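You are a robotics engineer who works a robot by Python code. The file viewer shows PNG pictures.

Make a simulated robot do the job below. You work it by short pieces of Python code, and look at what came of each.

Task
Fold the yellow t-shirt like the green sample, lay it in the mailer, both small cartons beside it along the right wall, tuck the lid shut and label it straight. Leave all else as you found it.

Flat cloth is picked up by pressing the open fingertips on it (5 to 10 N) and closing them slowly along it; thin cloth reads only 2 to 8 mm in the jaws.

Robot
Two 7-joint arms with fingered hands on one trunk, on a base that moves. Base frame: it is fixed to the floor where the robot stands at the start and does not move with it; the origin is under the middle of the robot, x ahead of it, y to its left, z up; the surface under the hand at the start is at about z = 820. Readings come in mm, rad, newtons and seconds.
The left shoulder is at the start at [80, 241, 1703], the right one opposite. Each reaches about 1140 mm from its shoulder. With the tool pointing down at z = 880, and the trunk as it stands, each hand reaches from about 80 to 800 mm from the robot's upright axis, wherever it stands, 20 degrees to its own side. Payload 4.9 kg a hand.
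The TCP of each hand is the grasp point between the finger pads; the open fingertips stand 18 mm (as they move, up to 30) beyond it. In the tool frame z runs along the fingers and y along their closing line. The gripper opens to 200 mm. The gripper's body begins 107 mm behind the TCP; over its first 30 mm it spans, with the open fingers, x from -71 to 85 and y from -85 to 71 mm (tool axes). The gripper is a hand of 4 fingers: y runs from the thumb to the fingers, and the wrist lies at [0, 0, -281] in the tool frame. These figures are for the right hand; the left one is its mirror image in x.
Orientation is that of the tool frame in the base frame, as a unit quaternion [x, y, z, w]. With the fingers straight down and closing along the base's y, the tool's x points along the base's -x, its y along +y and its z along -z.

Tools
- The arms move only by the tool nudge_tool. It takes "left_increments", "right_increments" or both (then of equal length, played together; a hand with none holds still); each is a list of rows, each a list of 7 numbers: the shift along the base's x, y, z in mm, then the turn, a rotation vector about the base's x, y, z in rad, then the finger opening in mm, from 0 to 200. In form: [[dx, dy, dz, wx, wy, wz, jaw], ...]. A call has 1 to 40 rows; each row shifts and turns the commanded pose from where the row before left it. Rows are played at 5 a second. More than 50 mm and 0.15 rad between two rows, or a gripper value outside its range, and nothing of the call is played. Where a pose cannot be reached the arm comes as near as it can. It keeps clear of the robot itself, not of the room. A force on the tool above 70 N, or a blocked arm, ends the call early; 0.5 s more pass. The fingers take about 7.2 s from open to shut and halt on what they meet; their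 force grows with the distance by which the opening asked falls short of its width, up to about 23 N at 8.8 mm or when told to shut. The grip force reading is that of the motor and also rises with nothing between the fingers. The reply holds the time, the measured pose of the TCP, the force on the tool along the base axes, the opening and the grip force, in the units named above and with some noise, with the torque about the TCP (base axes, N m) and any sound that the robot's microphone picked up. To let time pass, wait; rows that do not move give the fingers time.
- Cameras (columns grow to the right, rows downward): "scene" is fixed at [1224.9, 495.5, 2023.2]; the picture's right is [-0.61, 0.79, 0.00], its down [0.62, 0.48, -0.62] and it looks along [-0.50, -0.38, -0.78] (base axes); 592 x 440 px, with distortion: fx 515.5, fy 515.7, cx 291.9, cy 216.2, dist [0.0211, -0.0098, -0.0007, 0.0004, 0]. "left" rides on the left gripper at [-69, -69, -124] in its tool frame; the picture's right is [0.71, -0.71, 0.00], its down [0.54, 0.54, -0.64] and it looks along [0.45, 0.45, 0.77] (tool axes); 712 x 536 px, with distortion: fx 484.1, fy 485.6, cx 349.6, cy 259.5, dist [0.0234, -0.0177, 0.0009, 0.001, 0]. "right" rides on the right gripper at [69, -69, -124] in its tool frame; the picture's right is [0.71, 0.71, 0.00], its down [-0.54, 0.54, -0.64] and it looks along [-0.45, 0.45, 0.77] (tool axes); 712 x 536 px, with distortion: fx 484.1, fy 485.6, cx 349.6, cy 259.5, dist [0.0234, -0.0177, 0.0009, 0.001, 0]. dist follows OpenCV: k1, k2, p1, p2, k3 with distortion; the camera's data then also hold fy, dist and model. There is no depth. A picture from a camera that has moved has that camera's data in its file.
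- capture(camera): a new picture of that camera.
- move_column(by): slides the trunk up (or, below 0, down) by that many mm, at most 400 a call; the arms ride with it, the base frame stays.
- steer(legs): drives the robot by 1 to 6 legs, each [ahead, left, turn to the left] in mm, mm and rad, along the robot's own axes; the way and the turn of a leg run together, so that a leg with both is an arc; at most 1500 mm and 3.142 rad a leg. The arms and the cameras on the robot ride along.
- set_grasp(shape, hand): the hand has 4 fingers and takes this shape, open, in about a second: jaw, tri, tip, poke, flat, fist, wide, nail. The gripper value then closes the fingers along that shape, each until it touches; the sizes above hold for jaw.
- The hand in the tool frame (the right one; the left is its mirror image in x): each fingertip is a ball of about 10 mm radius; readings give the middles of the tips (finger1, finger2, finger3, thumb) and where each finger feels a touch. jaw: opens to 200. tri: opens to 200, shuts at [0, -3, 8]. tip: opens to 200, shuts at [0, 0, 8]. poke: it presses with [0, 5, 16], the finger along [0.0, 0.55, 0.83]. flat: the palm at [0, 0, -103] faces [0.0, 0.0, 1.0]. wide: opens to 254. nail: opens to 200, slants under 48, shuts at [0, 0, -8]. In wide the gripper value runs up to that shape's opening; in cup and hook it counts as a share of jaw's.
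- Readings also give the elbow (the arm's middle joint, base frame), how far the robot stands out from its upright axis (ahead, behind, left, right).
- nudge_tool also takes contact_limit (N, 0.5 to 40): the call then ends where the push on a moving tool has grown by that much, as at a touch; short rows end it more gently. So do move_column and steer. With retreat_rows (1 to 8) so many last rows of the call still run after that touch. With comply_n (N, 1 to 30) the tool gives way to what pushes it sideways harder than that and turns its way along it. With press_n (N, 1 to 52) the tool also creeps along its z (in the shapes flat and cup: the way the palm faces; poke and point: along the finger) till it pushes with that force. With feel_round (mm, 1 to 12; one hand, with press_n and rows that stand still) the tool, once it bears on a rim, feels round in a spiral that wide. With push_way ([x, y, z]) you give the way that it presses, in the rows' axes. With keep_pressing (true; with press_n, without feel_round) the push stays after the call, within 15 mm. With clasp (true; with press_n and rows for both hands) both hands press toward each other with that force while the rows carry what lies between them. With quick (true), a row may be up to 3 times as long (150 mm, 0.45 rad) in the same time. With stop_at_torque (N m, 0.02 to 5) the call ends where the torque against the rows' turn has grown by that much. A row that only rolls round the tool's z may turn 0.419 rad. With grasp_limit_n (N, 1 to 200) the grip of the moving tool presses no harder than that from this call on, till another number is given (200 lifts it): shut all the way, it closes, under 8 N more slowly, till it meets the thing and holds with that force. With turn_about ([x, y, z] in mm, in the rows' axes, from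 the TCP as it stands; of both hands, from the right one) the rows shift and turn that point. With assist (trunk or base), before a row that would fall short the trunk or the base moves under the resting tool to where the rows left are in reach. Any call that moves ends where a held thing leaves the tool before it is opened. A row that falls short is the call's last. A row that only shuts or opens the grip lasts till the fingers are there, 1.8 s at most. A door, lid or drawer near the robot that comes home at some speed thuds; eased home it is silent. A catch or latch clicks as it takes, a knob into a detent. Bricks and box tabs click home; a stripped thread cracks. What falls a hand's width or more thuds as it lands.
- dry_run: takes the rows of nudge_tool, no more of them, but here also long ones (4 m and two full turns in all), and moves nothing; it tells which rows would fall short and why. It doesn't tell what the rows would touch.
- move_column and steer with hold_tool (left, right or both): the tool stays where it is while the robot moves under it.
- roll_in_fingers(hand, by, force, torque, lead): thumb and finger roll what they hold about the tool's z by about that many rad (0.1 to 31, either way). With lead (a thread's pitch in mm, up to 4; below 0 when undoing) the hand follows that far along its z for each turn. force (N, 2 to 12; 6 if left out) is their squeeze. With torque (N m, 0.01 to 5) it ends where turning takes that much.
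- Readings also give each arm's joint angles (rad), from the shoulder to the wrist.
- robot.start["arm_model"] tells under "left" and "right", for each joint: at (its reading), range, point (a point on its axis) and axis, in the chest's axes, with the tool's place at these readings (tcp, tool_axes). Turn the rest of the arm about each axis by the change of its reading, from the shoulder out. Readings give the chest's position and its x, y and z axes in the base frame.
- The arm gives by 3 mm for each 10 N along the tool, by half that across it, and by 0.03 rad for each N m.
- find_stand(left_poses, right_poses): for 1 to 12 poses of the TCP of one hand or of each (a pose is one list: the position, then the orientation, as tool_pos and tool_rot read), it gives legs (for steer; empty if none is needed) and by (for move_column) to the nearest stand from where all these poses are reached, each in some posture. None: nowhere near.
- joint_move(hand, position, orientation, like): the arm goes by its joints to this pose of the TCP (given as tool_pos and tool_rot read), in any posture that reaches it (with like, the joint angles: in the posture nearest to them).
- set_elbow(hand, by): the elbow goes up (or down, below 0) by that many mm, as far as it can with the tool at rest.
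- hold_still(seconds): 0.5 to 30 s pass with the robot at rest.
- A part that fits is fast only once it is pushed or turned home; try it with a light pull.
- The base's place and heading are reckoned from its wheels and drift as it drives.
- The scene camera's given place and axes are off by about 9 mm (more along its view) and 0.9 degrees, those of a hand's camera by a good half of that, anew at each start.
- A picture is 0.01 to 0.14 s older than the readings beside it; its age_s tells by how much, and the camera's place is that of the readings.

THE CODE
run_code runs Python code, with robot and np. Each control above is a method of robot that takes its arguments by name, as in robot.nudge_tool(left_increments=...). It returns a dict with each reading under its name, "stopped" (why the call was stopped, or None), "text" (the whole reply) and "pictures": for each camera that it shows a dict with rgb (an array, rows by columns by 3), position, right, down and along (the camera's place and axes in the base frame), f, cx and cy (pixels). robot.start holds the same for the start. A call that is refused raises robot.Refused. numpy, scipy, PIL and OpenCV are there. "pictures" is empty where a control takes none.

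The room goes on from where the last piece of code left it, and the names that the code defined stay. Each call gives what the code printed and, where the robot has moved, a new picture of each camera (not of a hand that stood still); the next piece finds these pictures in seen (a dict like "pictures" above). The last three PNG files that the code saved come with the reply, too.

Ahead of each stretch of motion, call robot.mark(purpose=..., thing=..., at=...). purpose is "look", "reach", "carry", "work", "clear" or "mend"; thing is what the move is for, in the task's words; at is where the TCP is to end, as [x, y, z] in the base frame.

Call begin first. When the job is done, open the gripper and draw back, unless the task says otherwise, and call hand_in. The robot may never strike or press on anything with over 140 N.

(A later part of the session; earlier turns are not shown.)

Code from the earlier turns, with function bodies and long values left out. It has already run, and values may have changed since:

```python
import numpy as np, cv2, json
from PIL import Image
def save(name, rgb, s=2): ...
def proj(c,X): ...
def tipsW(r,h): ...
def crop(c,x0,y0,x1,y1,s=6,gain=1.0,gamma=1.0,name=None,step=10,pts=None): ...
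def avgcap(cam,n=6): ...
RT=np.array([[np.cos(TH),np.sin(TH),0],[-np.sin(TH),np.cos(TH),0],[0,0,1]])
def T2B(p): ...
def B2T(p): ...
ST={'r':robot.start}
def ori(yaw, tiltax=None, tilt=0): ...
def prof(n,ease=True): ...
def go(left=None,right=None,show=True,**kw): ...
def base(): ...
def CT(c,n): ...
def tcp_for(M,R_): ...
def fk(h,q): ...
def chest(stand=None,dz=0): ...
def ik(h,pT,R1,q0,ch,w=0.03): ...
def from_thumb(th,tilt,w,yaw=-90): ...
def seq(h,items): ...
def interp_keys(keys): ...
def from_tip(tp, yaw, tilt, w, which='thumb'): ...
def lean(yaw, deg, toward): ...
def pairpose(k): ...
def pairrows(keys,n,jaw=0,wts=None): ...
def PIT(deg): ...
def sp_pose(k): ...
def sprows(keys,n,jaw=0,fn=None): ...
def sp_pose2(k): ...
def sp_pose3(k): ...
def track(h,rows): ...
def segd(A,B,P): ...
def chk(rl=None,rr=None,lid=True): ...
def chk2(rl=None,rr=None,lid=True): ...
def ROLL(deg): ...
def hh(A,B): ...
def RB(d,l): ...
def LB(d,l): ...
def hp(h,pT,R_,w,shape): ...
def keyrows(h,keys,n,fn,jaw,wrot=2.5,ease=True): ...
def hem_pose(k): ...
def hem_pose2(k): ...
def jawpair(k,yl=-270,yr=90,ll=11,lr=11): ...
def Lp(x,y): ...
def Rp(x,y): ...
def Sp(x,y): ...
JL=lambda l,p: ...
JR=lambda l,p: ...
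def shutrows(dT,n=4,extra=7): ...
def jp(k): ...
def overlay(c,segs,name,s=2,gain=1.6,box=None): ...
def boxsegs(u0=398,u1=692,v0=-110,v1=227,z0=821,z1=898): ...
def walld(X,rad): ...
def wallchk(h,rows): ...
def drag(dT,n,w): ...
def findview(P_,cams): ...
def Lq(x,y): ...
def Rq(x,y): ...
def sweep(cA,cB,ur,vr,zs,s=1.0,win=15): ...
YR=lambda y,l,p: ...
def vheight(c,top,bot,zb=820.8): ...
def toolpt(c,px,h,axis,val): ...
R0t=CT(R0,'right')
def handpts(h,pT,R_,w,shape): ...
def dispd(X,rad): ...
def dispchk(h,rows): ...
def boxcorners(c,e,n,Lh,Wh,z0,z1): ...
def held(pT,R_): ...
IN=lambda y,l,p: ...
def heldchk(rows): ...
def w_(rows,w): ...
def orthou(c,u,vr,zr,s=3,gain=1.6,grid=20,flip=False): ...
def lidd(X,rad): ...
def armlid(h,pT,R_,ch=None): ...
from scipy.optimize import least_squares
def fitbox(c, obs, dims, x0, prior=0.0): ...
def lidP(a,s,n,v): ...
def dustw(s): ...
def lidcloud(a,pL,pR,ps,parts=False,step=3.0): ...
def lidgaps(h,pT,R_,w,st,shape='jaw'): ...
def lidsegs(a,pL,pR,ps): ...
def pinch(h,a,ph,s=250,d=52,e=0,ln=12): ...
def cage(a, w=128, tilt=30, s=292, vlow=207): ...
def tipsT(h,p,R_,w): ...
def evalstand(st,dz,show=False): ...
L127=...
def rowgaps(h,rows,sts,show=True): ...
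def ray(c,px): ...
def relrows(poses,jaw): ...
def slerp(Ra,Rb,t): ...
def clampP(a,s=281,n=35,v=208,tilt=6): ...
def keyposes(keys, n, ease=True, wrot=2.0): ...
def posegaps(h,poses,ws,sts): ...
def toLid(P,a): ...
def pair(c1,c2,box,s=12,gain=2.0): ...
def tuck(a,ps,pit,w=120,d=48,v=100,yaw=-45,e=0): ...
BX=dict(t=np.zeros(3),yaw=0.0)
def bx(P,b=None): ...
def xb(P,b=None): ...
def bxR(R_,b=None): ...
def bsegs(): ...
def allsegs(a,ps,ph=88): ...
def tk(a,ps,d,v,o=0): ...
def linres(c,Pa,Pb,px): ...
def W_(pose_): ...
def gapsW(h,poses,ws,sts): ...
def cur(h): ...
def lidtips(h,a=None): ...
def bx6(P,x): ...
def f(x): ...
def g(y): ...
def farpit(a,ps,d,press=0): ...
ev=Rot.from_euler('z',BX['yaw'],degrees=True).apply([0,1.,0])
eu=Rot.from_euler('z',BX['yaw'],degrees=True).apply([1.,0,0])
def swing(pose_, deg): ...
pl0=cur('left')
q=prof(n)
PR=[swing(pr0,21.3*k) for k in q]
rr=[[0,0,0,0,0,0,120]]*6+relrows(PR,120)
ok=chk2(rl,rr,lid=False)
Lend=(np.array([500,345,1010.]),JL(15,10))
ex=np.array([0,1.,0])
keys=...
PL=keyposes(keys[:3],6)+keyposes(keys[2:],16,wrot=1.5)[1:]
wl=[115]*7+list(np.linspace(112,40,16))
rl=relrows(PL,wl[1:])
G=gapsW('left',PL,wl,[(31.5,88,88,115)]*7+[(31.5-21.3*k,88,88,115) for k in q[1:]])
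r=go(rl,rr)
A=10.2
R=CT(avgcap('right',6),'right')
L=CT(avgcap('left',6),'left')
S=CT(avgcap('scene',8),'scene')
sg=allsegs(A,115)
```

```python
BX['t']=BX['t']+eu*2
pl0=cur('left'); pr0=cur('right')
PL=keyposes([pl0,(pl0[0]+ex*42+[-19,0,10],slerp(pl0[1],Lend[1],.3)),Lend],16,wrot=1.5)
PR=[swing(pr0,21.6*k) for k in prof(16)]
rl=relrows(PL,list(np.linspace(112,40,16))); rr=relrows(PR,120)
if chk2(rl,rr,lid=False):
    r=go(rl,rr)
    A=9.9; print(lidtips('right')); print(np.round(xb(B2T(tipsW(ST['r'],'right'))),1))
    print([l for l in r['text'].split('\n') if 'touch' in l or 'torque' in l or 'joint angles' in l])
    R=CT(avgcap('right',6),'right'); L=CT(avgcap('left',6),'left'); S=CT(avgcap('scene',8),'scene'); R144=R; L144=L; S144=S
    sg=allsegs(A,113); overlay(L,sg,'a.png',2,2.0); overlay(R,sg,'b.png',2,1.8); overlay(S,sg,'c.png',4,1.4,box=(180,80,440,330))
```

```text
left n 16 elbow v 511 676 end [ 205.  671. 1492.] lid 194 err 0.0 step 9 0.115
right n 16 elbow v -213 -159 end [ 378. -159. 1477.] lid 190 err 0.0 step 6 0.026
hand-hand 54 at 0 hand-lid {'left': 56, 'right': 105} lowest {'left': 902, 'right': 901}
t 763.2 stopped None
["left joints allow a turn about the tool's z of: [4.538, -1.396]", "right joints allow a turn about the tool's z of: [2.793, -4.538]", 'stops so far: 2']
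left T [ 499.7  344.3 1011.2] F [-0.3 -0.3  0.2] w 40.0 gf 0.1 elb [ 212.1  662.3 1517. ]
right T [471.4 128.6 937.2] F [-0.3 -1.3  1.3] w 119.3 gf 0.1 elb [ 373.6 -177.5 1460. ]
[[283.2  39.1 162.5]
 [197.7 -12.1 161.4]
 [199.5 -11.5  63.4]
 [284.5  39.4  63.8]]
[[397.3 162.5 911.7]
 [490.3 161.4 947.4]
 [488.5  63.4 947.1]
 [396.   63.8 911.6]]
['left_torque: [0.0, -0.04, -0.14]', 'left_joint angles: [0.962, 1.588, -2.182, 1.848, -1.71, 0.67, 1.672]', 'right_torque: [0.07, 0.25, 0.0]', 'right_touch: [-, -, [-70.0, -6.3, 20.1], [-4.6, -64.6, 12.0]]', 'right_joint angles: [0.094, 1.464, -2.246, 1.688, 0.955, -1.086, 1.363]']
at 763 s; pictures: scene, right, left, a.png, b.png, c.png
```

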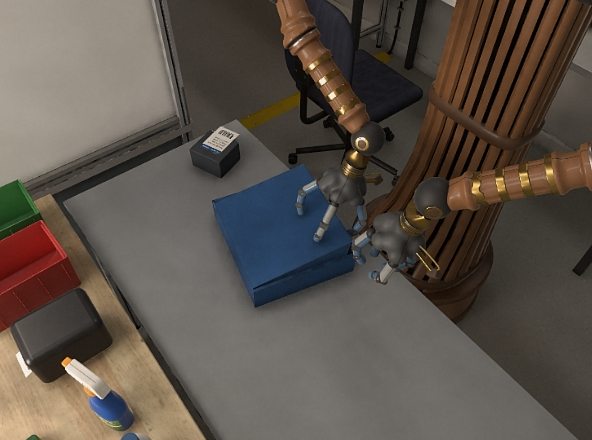

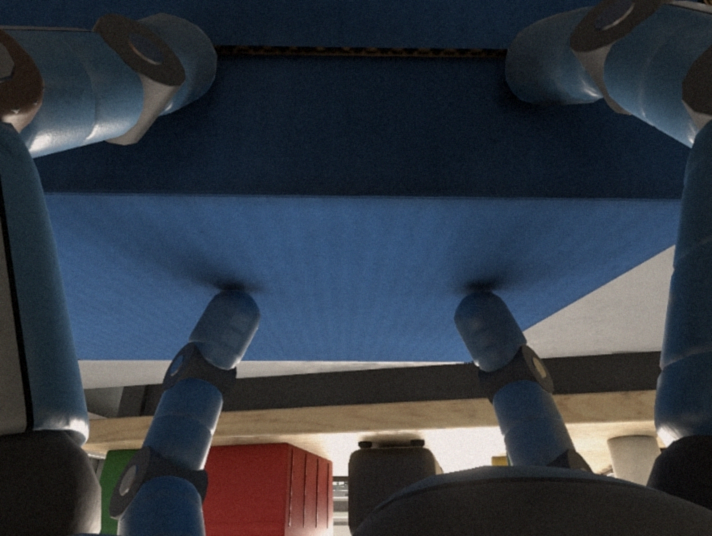

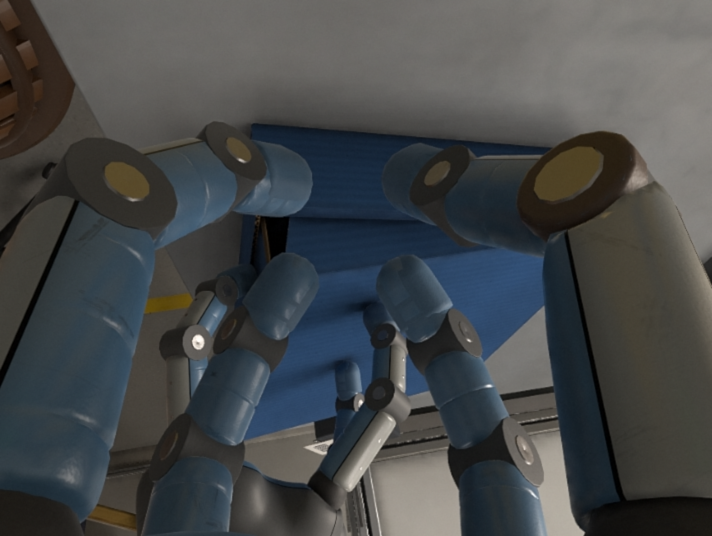

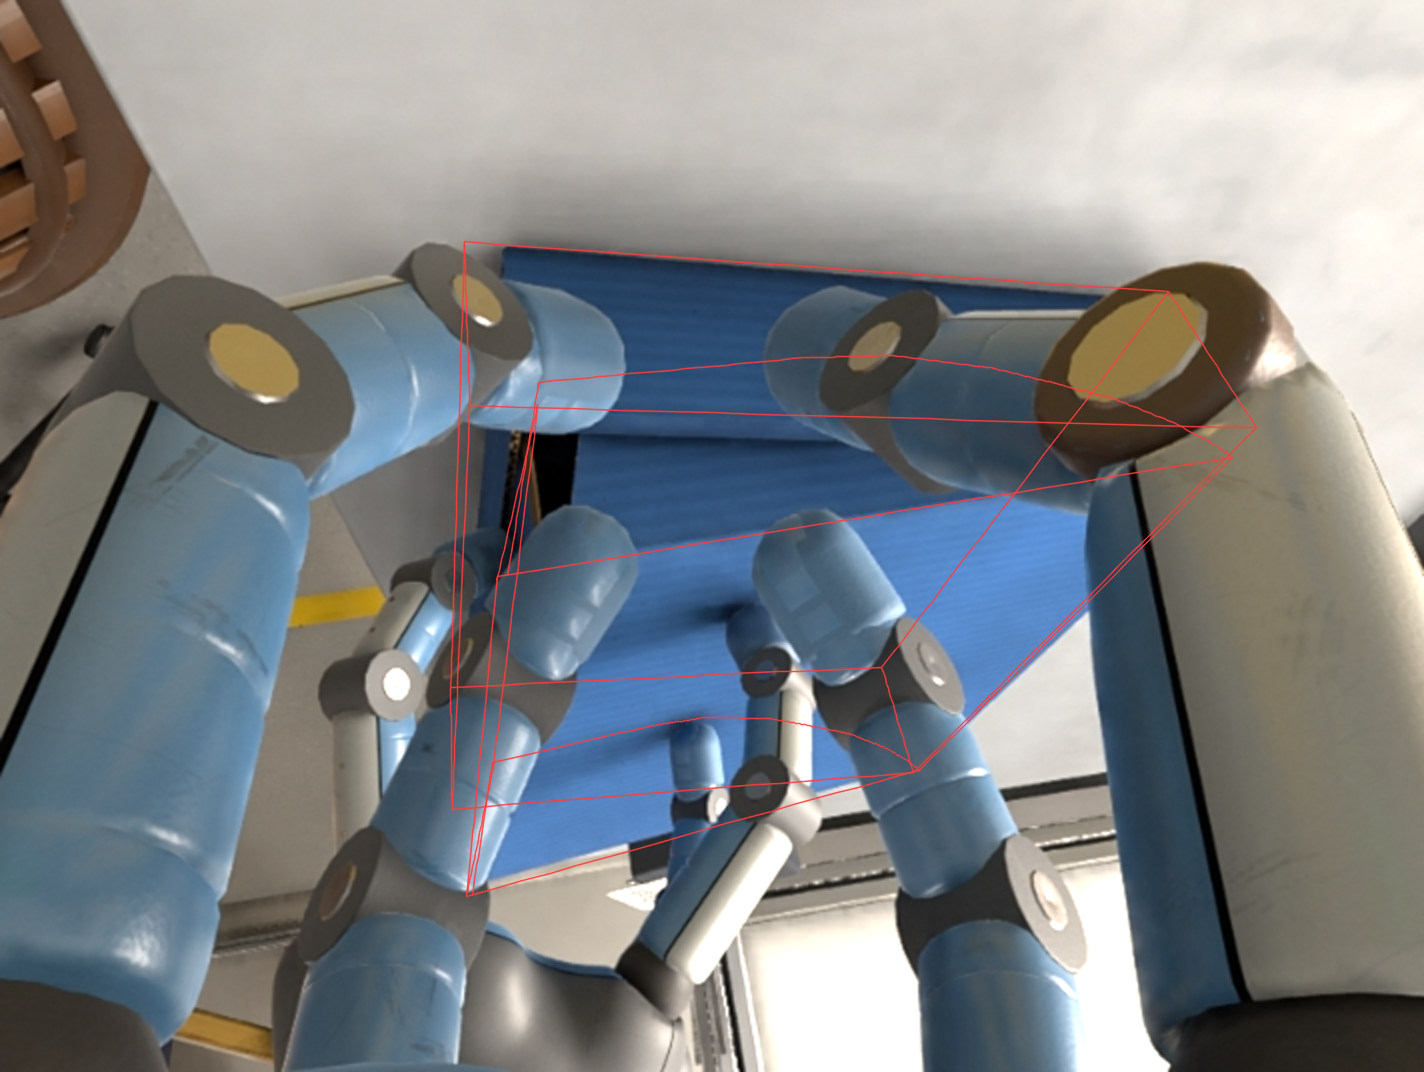

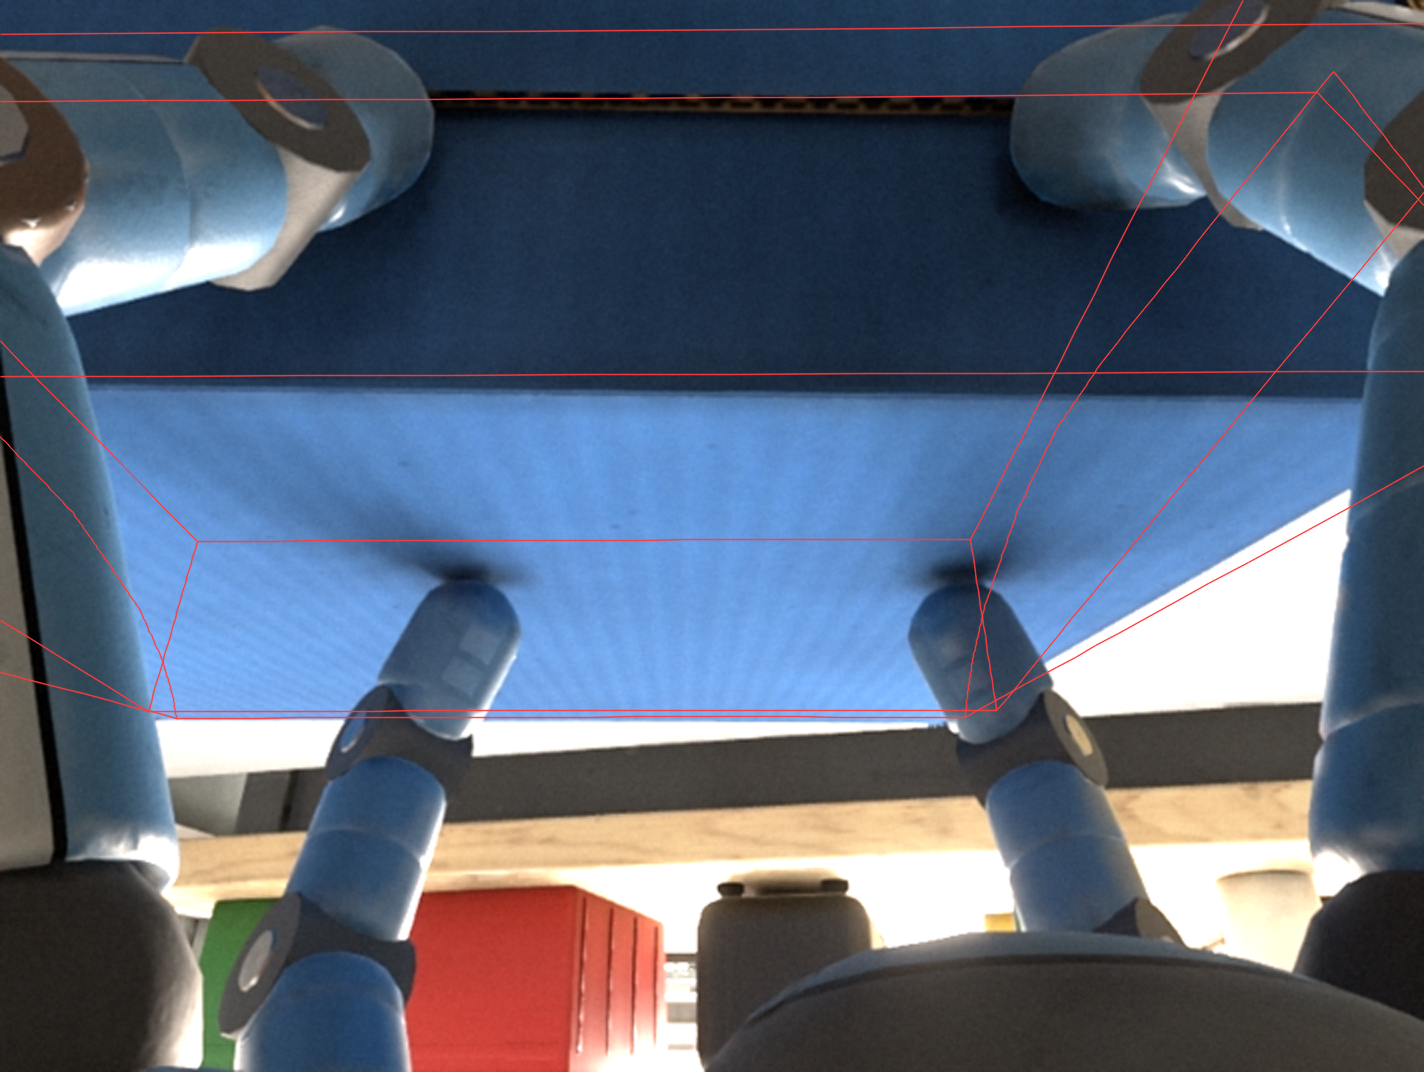

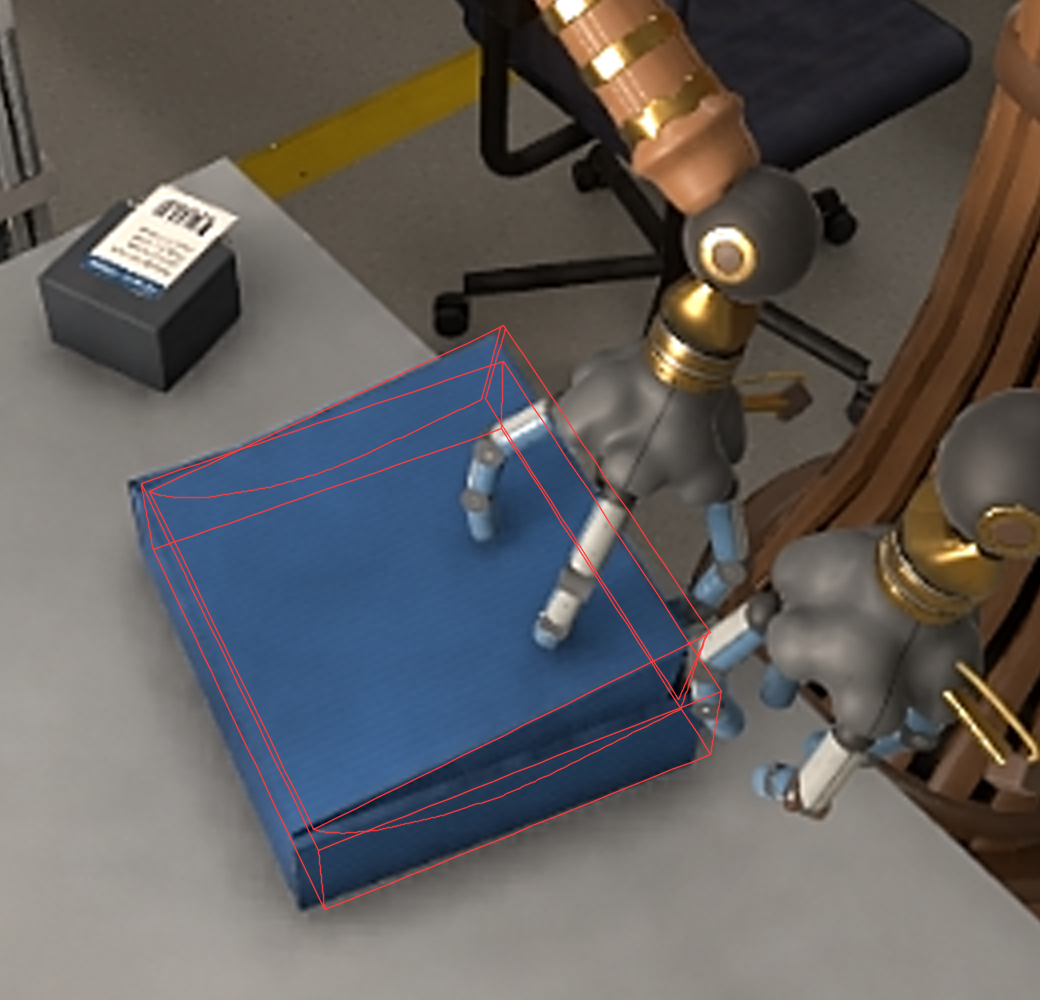

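```python
a=crop(L,225,195,315,300,s=8,gain=2.6); b=crop(R,330,20,420,125,s=8,gain=3.0)
Image.fromarray(np.hstack([a,b])).save('a.png')
def f2(x):
    b=dict(t=np.array([x[0],x[1],0]),yaw=x[2]); a=x[3]; r=[]
    for c,P,px,w in ((S,(685.5,227,820.8),(255.1,307.1),2),(S,(685.5,-113.5,898),(211.9,200.1),2),(L,(391.5,227,820.8),(252,123.5),1)):
        r+=list(w*(proj(c,bx(P,b)[None])[0]-px))
    for c,Pa,Pb,px in ((R,lidP(a,290,-1.3,0),lidP(a,290,-1.3,200),(60,193)),(R,lidP(a,290,-1.3,0),lidP(a,290,-1.3,200),(670,198)),(R,(391.5,0,898),(391.5,200,898),(230,46)),(R,(391.5,0,898),(391.5,200,898),(500,49)),(L,(391.5,227,820.8),(685.5,227,820.8),(540,147.5)),(L,lidP(a,0,-1.3,214.5),lidP(a,289,-1.3,214.5),(350,270))):
        r.append(linres(c,bx(Pa,b),bx(Pb,b),px))
    return np.array(r)
s=least_squares(f2,[28,-8,-13,9]); print(np.round(s.x,1),np.round(s.fun,1))
BX.update(t=np.array([s.x[0],s.x[1],0]),yaw=s.x[2]); A=s.x[3]; print(lidtips('right')); print(np.round(xb(B2T(tipsW(ST['r'],'right'))),1))
sg=allsegs(A,102); overlay(L,sg,'b.png',2,2.0)
```

```text
[ 25.  -10.  -13.7   8.8] [ 0.3 -0.5  0.3 -1.2 -1.5 -1.1 -0.  -0.1  0.7  0.5 -0.  -0.4]
[[295.4  35.3 162.9]
 [209.  -14.2 163.7]
 [208.8 -13.9  65.7]
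 [294.8  35.3  64.3]]
[[385.6 162.9 911.7]
 [478.6 163.7 947.4]
 [478.7  65.7 947.1]
 [386.2  64.3 911.6]]
at 763 s; pictures: a.png, b.png
```

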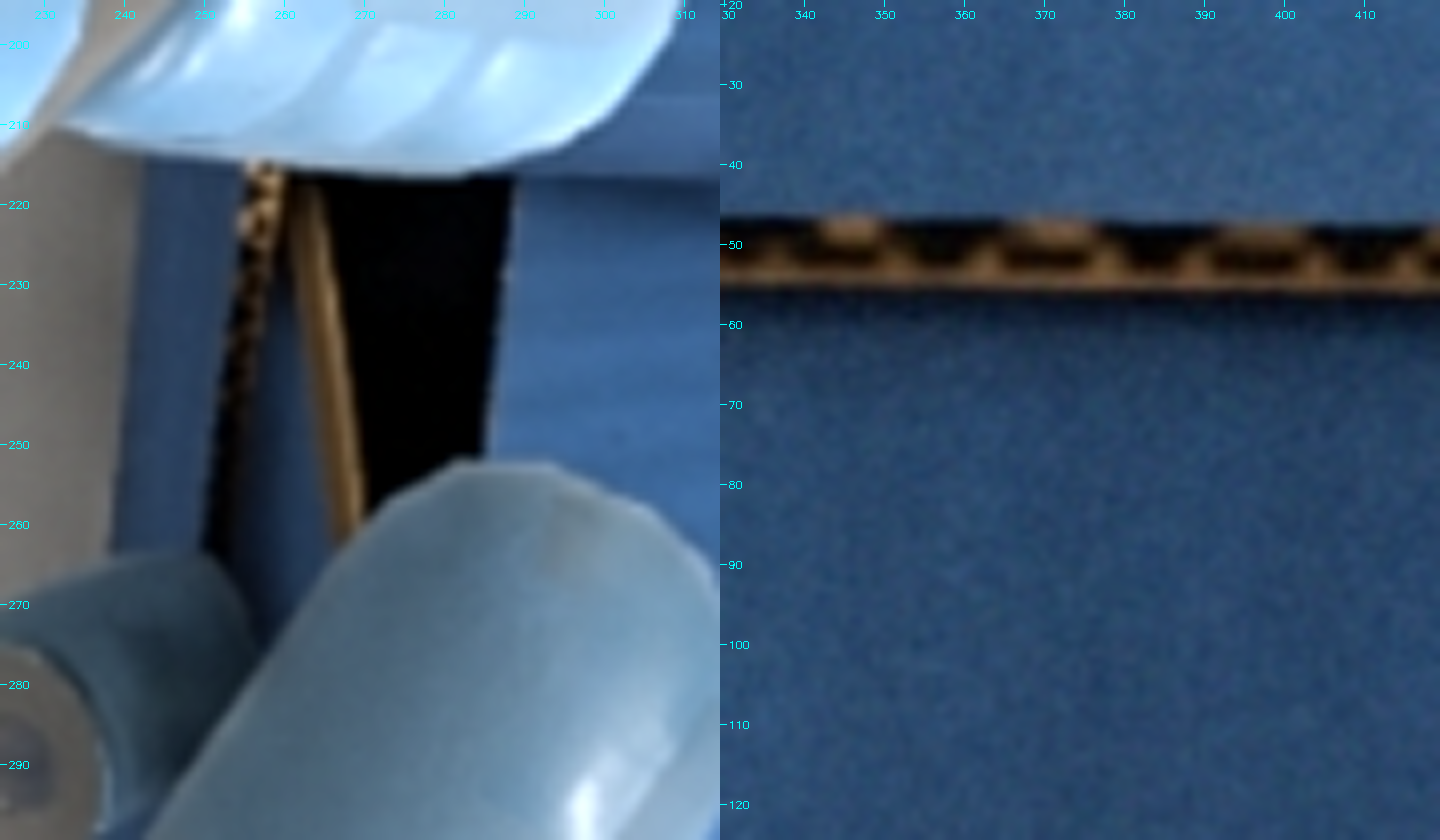

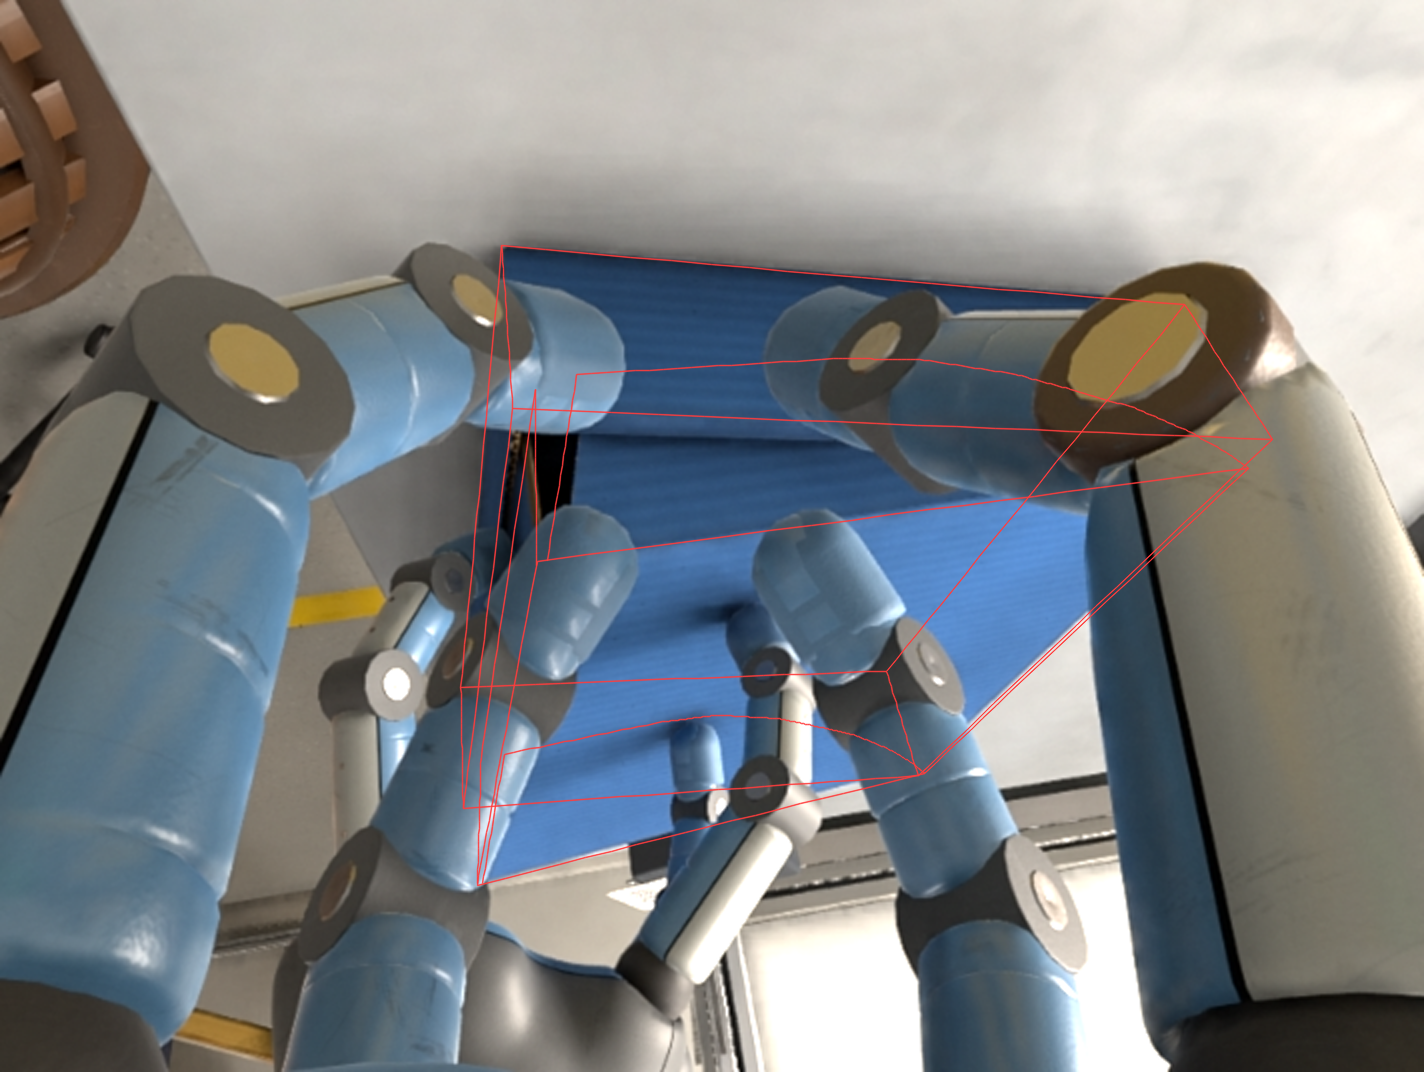

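```python
def farpose(a,pit,s=209,v=114,w=120,yaw=-45):
    D=(w+20)*0.7071; far=lidP(a,s,-11.3,v); R_=PIT(pit)*ori(yaw); ex_=np.array([np.cos(np.radians(pit)),0,np.sin(np.radians(pit))])
    return W_((far-D/2*ex_-8*(R_.apply([0,0,1.])@RT),R_))
n=10; q=prof(n); a0=9.5
PR=[farpose(a0+(0.8-a0)*k,21*(1-k)) for k in q]; print(np.round(PR[0][0],1),np.round(cur('right')[0],1),np.degrees((PR[0][1]*cur('right')[1].inv()).magnitude()))
PR[0]=cur('right'); rr=relrows(PR,120)
print([np.round(xb(tipsT('right',*p,120))[0]).tolist() for p in PR[::2]])
if chk2(None,rr,lid=False):
    r=go(None,rr)
    print(np.round(xb(B2T(tipsW(ST['r'],'right'))),1))
    if r['stopped'] is None:
        r=go(None,[[0,0,0,0,0,0,120]]*6,press_n=14)
        print(np.round(xb(B2T(tipsW(ST['r'],'right'))),1)); print([l for l in r['text'].split('\n') if 'touch' in l or 'torque' in l])
    R=CT(avgcap('right',6),'right'); L=CT(avgcap('left',6),'left'); S=CT(avgcap('scene',8),'scene'); R145=R; L145=L; S145=S
    sg=allsegs(0,90,90); overlay(L,sg,'a.png',2,2.0); overlay(R,sg,'b.png',2,1.8); overlay(S,sg,'c.png',4,1.4,box=(180,80,440,330))
```

```text
[471.3 128.5 936.9] [471.4 128.6 937.2] 0.8062226129582468
[[386.0, 163.0, 912.0], [384.0, 163.0, 912.0], [380.0, 163.0, 913.0], [377.0, 163.0, 914.0], [376.0, 163.0, 915.0], [375.0, 163.0, 916.0]]
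right n 10 elbow v -203 -174 end [ 368. -203. 1432.] lid 224 err 0.0 step 2 0.043
hand-hand 97 at 2 hand-lid {'left': 144, 'right': 138} lowest {'left': 985, 'right': 902}
t 765.7 stopped None
["right joints allow a turn about the tool's z of: [2.793, -3.84]", 'stops so far: 2']
left T [ 499.9  344.7 1011.1] F [-1.1 -0.1  1.3] w 40.0 gf 0.1 elb [ 212.1  662.3 1517. ]
right T [466.9 129.4 923.8] F [0.5 0.3 1.7] w 119.6 gf 0.0 elb [ 367.4 -206.8 1437. ]
[[376.  163.8 915. ]
 [474.9 163.1 915.5]
 [474.8  64.9 916.4]
 [376.3  65.3 916.1]]
t 767.1 stopped None
["right joints allow a turn about the tool's z of: [2.793, -3.84]", 'stops so far: 2']
left T [ 499.6  344.4 1011.2] F [-0.9 -0.   1. ] w 40.0 gf 0.0 elb [ 212.3  661.4 1517. ]
right T [468.  129.6 915.3] F [-3.1 -1.4 12.3] w 119.1 gf 0.2 elb [ 366.2 -201.9 1431. ]
[[377.5 164.4 905.4]
 [475.5 163.  908.3]
 [474.7  65.3 907.5]
 [377.3  66.  906.8]]
['left_torque: [0.04, -0.09, -0.17]', 'right_torque: [-0.74, -0.87, -0.08]', 'right_touch: [-, [1.3, 70.1, 18.7], [-69.4, 1.5, 19.2], -]']
at 767 s; pictures: scene, right, a.png, b.png, c.png
```

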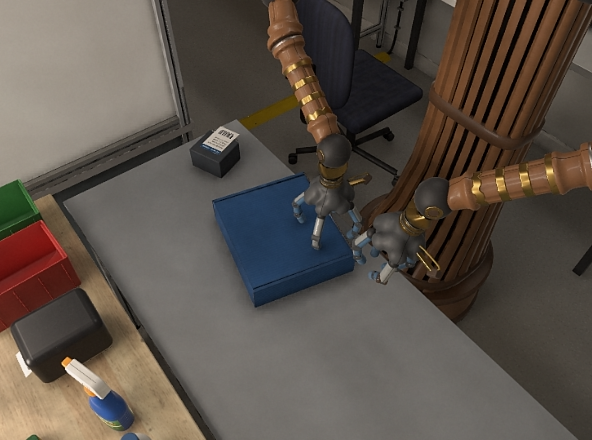

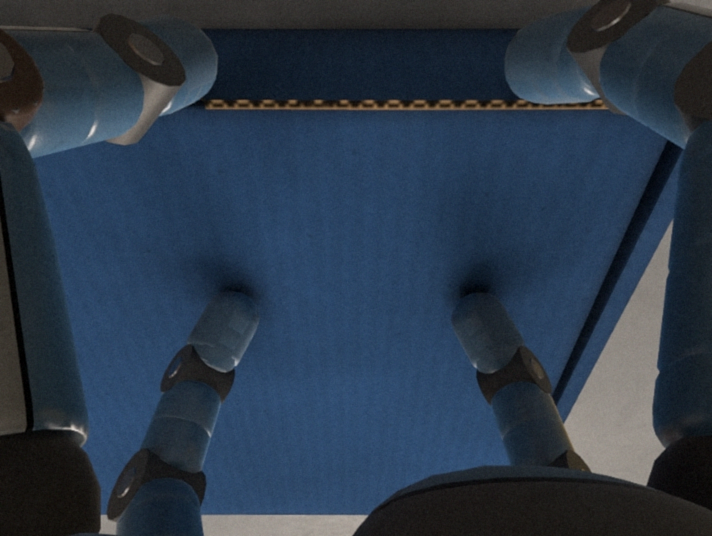

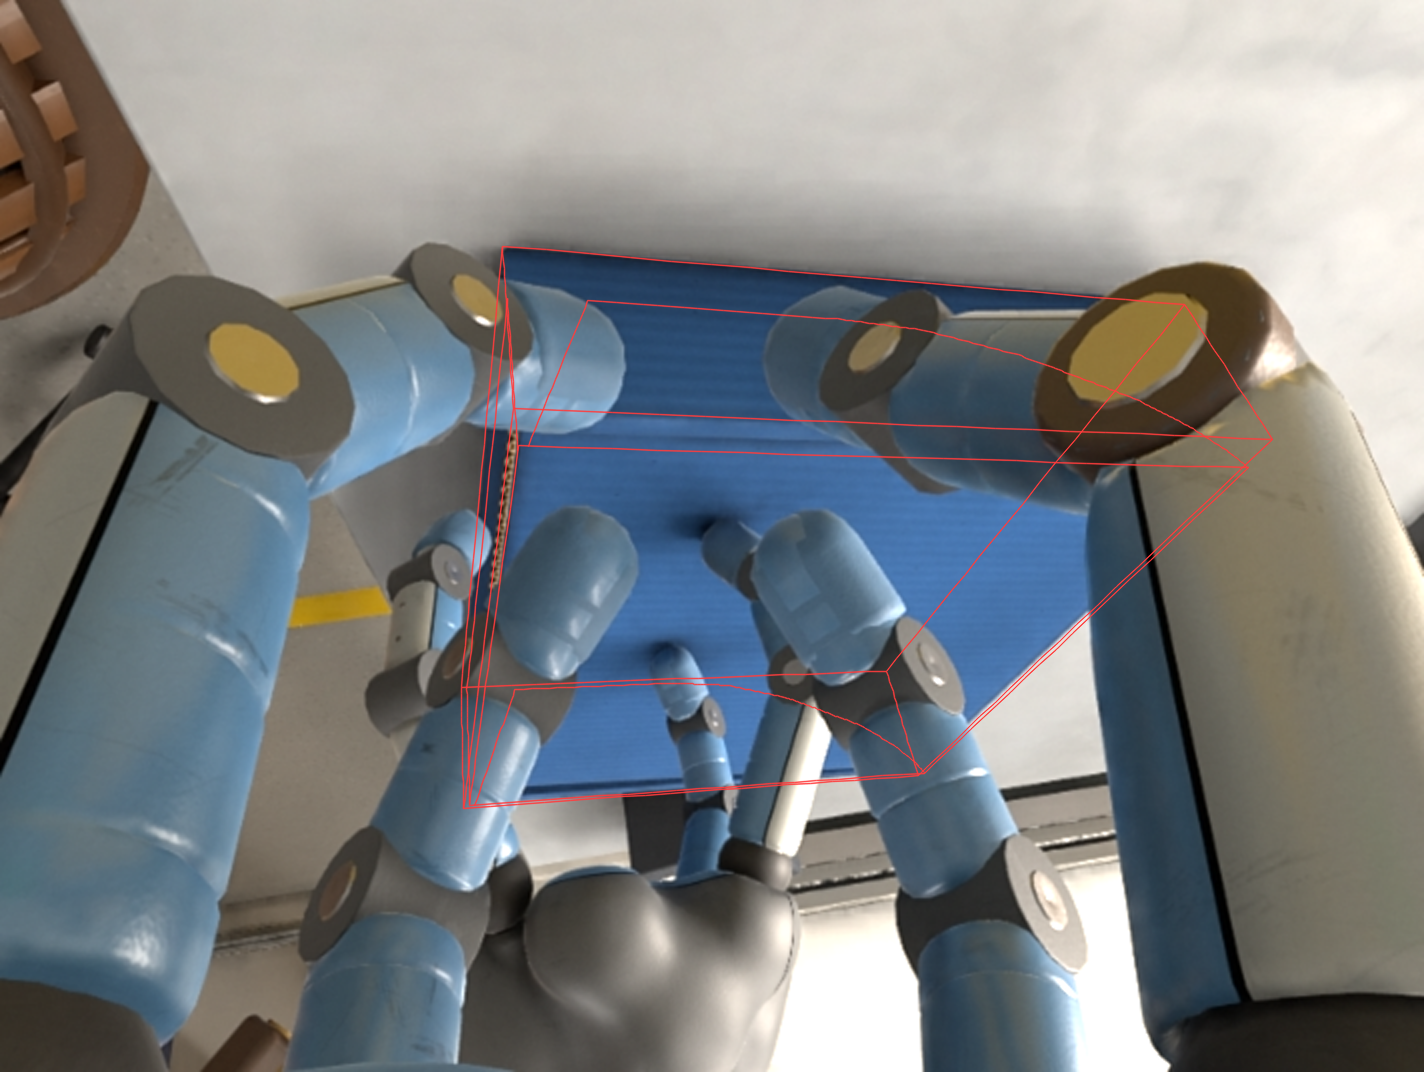

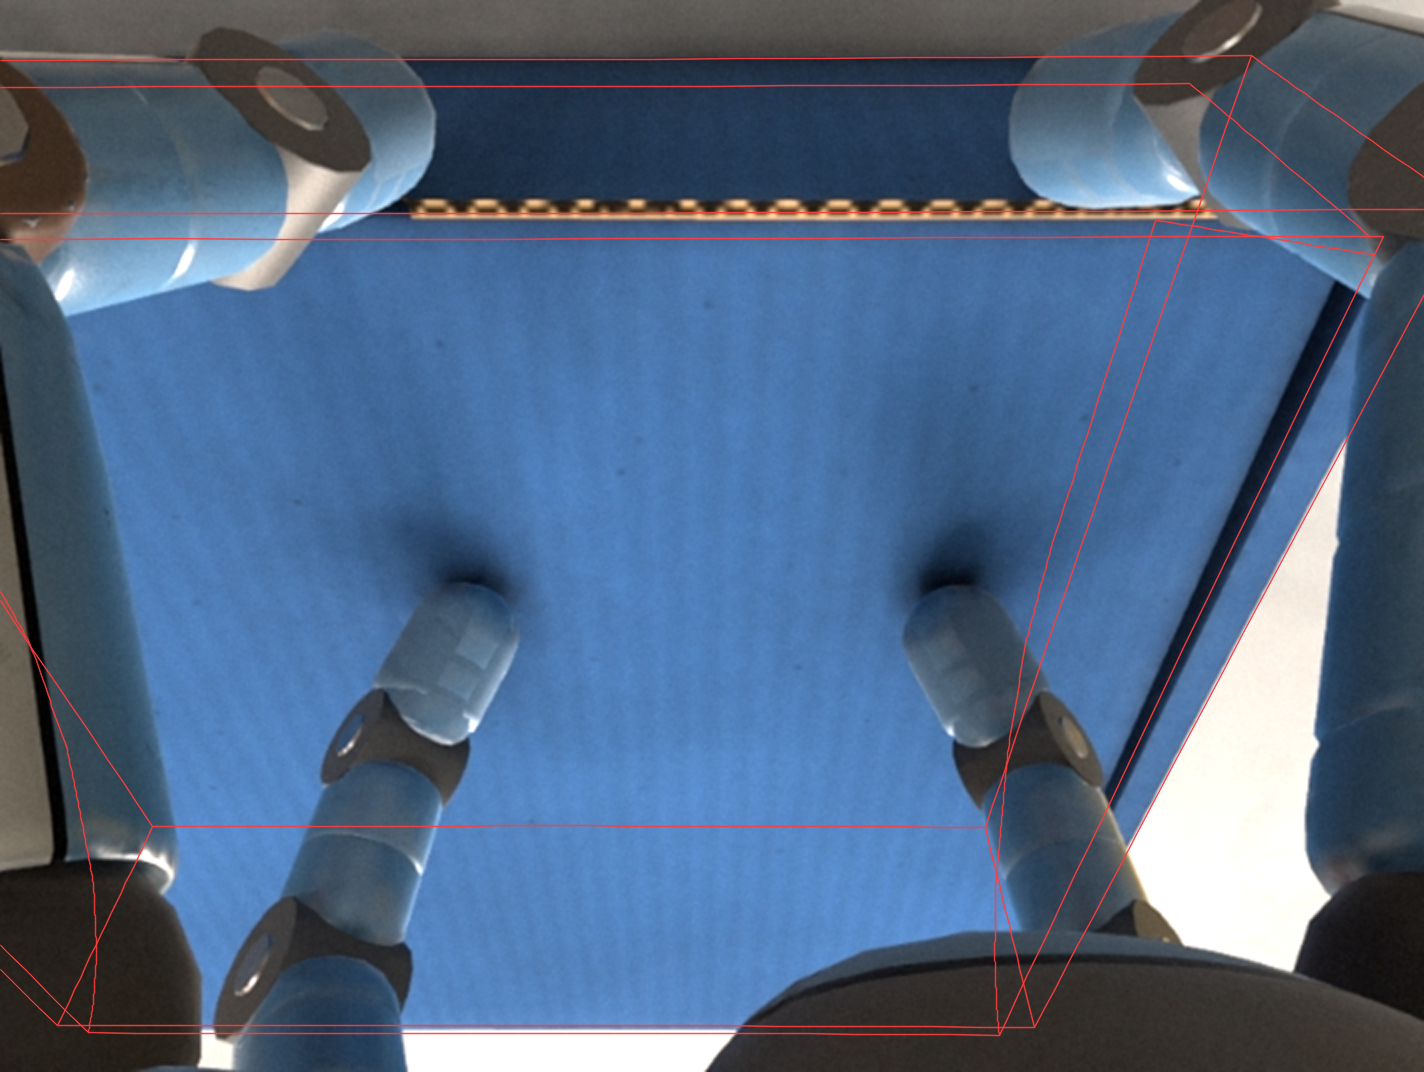

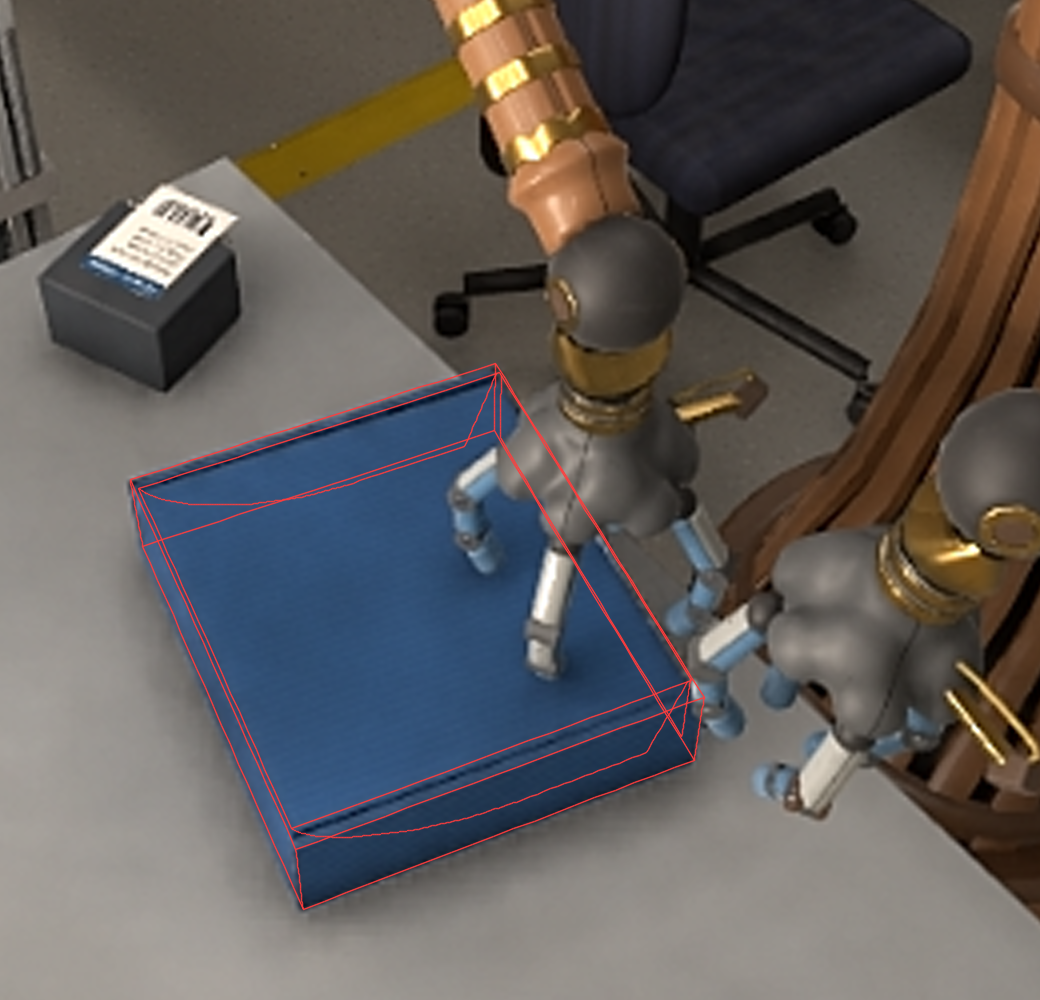

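```python
S=CT(avgcap('scene',16),'scene'); S146=S
def labbox(c):
    P=proj(c,np.array([(430,-300,890),(470,-420,890),(610,-385,890),(570,-275,890),(470,-315,820),(566,-275,820)])); return P
out=[]
for nm in ['R0t','L113','L127','L128','R114','R115','R116','R117','R118','R119','R120','R121','R122','R123','R124','R125','L129','R129']:
    c=globals()[nm]; P=proj(c,np.array([[500.,-350,892]]))[0]; d=np.array([500.,-350,892])-c['position']
    print(nm,np.round(P),round(np.linalg.norm(d)),np.dot(d,c['along'])>0,np.round(c['position']))
crop(S,185,118,245,182,s=16,gain=1.0,name='a.png',step=5)
crop(L127,262,368,392,468,s=9,gain=1.0,name='b.png')
save('c.png',np.clip(R0t['rgb'],0,255),2)
```

```text
R0t [548.  35.] 357 True [ 560. -490. 1215.]
L113 [323. 521.] 734 True [ 529.  340. 1140.]
L127 [310. 443.] 805 True [ 562.  395. 1191.]
L128 [311. 442.] 805 True [ 562.  394. 1191.]
R114 [ 104. -620.] 212 True [ 515. -267. 1087.]
R115 [ -563. -2301.] 132 True [ 540. -268.  988.]
R116 [ -358. -3594.] 133 True [ 559. -278.  987.]
R117 [-2319. -5305.] 115 True [ 530. -266.  964.]
R118 [ -868. -2584.] 130 True [ 538. -258.  976.]
R119 [ 686. -761.] 352 True [ 605.  -79. 1091.]
R120 [ 1130. -1988.] 311 True [ 605.  -81. 1009.]
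R121 [ 1129. -1984.] 311 True [ 605.  -82. 1009.]
R122 [ 693. -897.] 339 True [ 590. -102. 1106.]
R123 [ 2336. -6725.] 269 True [ 568. -112.  996.]
R124 [  692. -1382.] 290 True [ 562. -158. 1100.]
R125 [-10000. -10000.] 169 False [ 652. -296.  943.]
L129 [246. 346.] 886 True [ 699.  414. 1293.]
R129 [ 796. -550.] 452 True [ 698. -296. 1294.]
at 767 s; pictures: a.png, b.png, c.png
```

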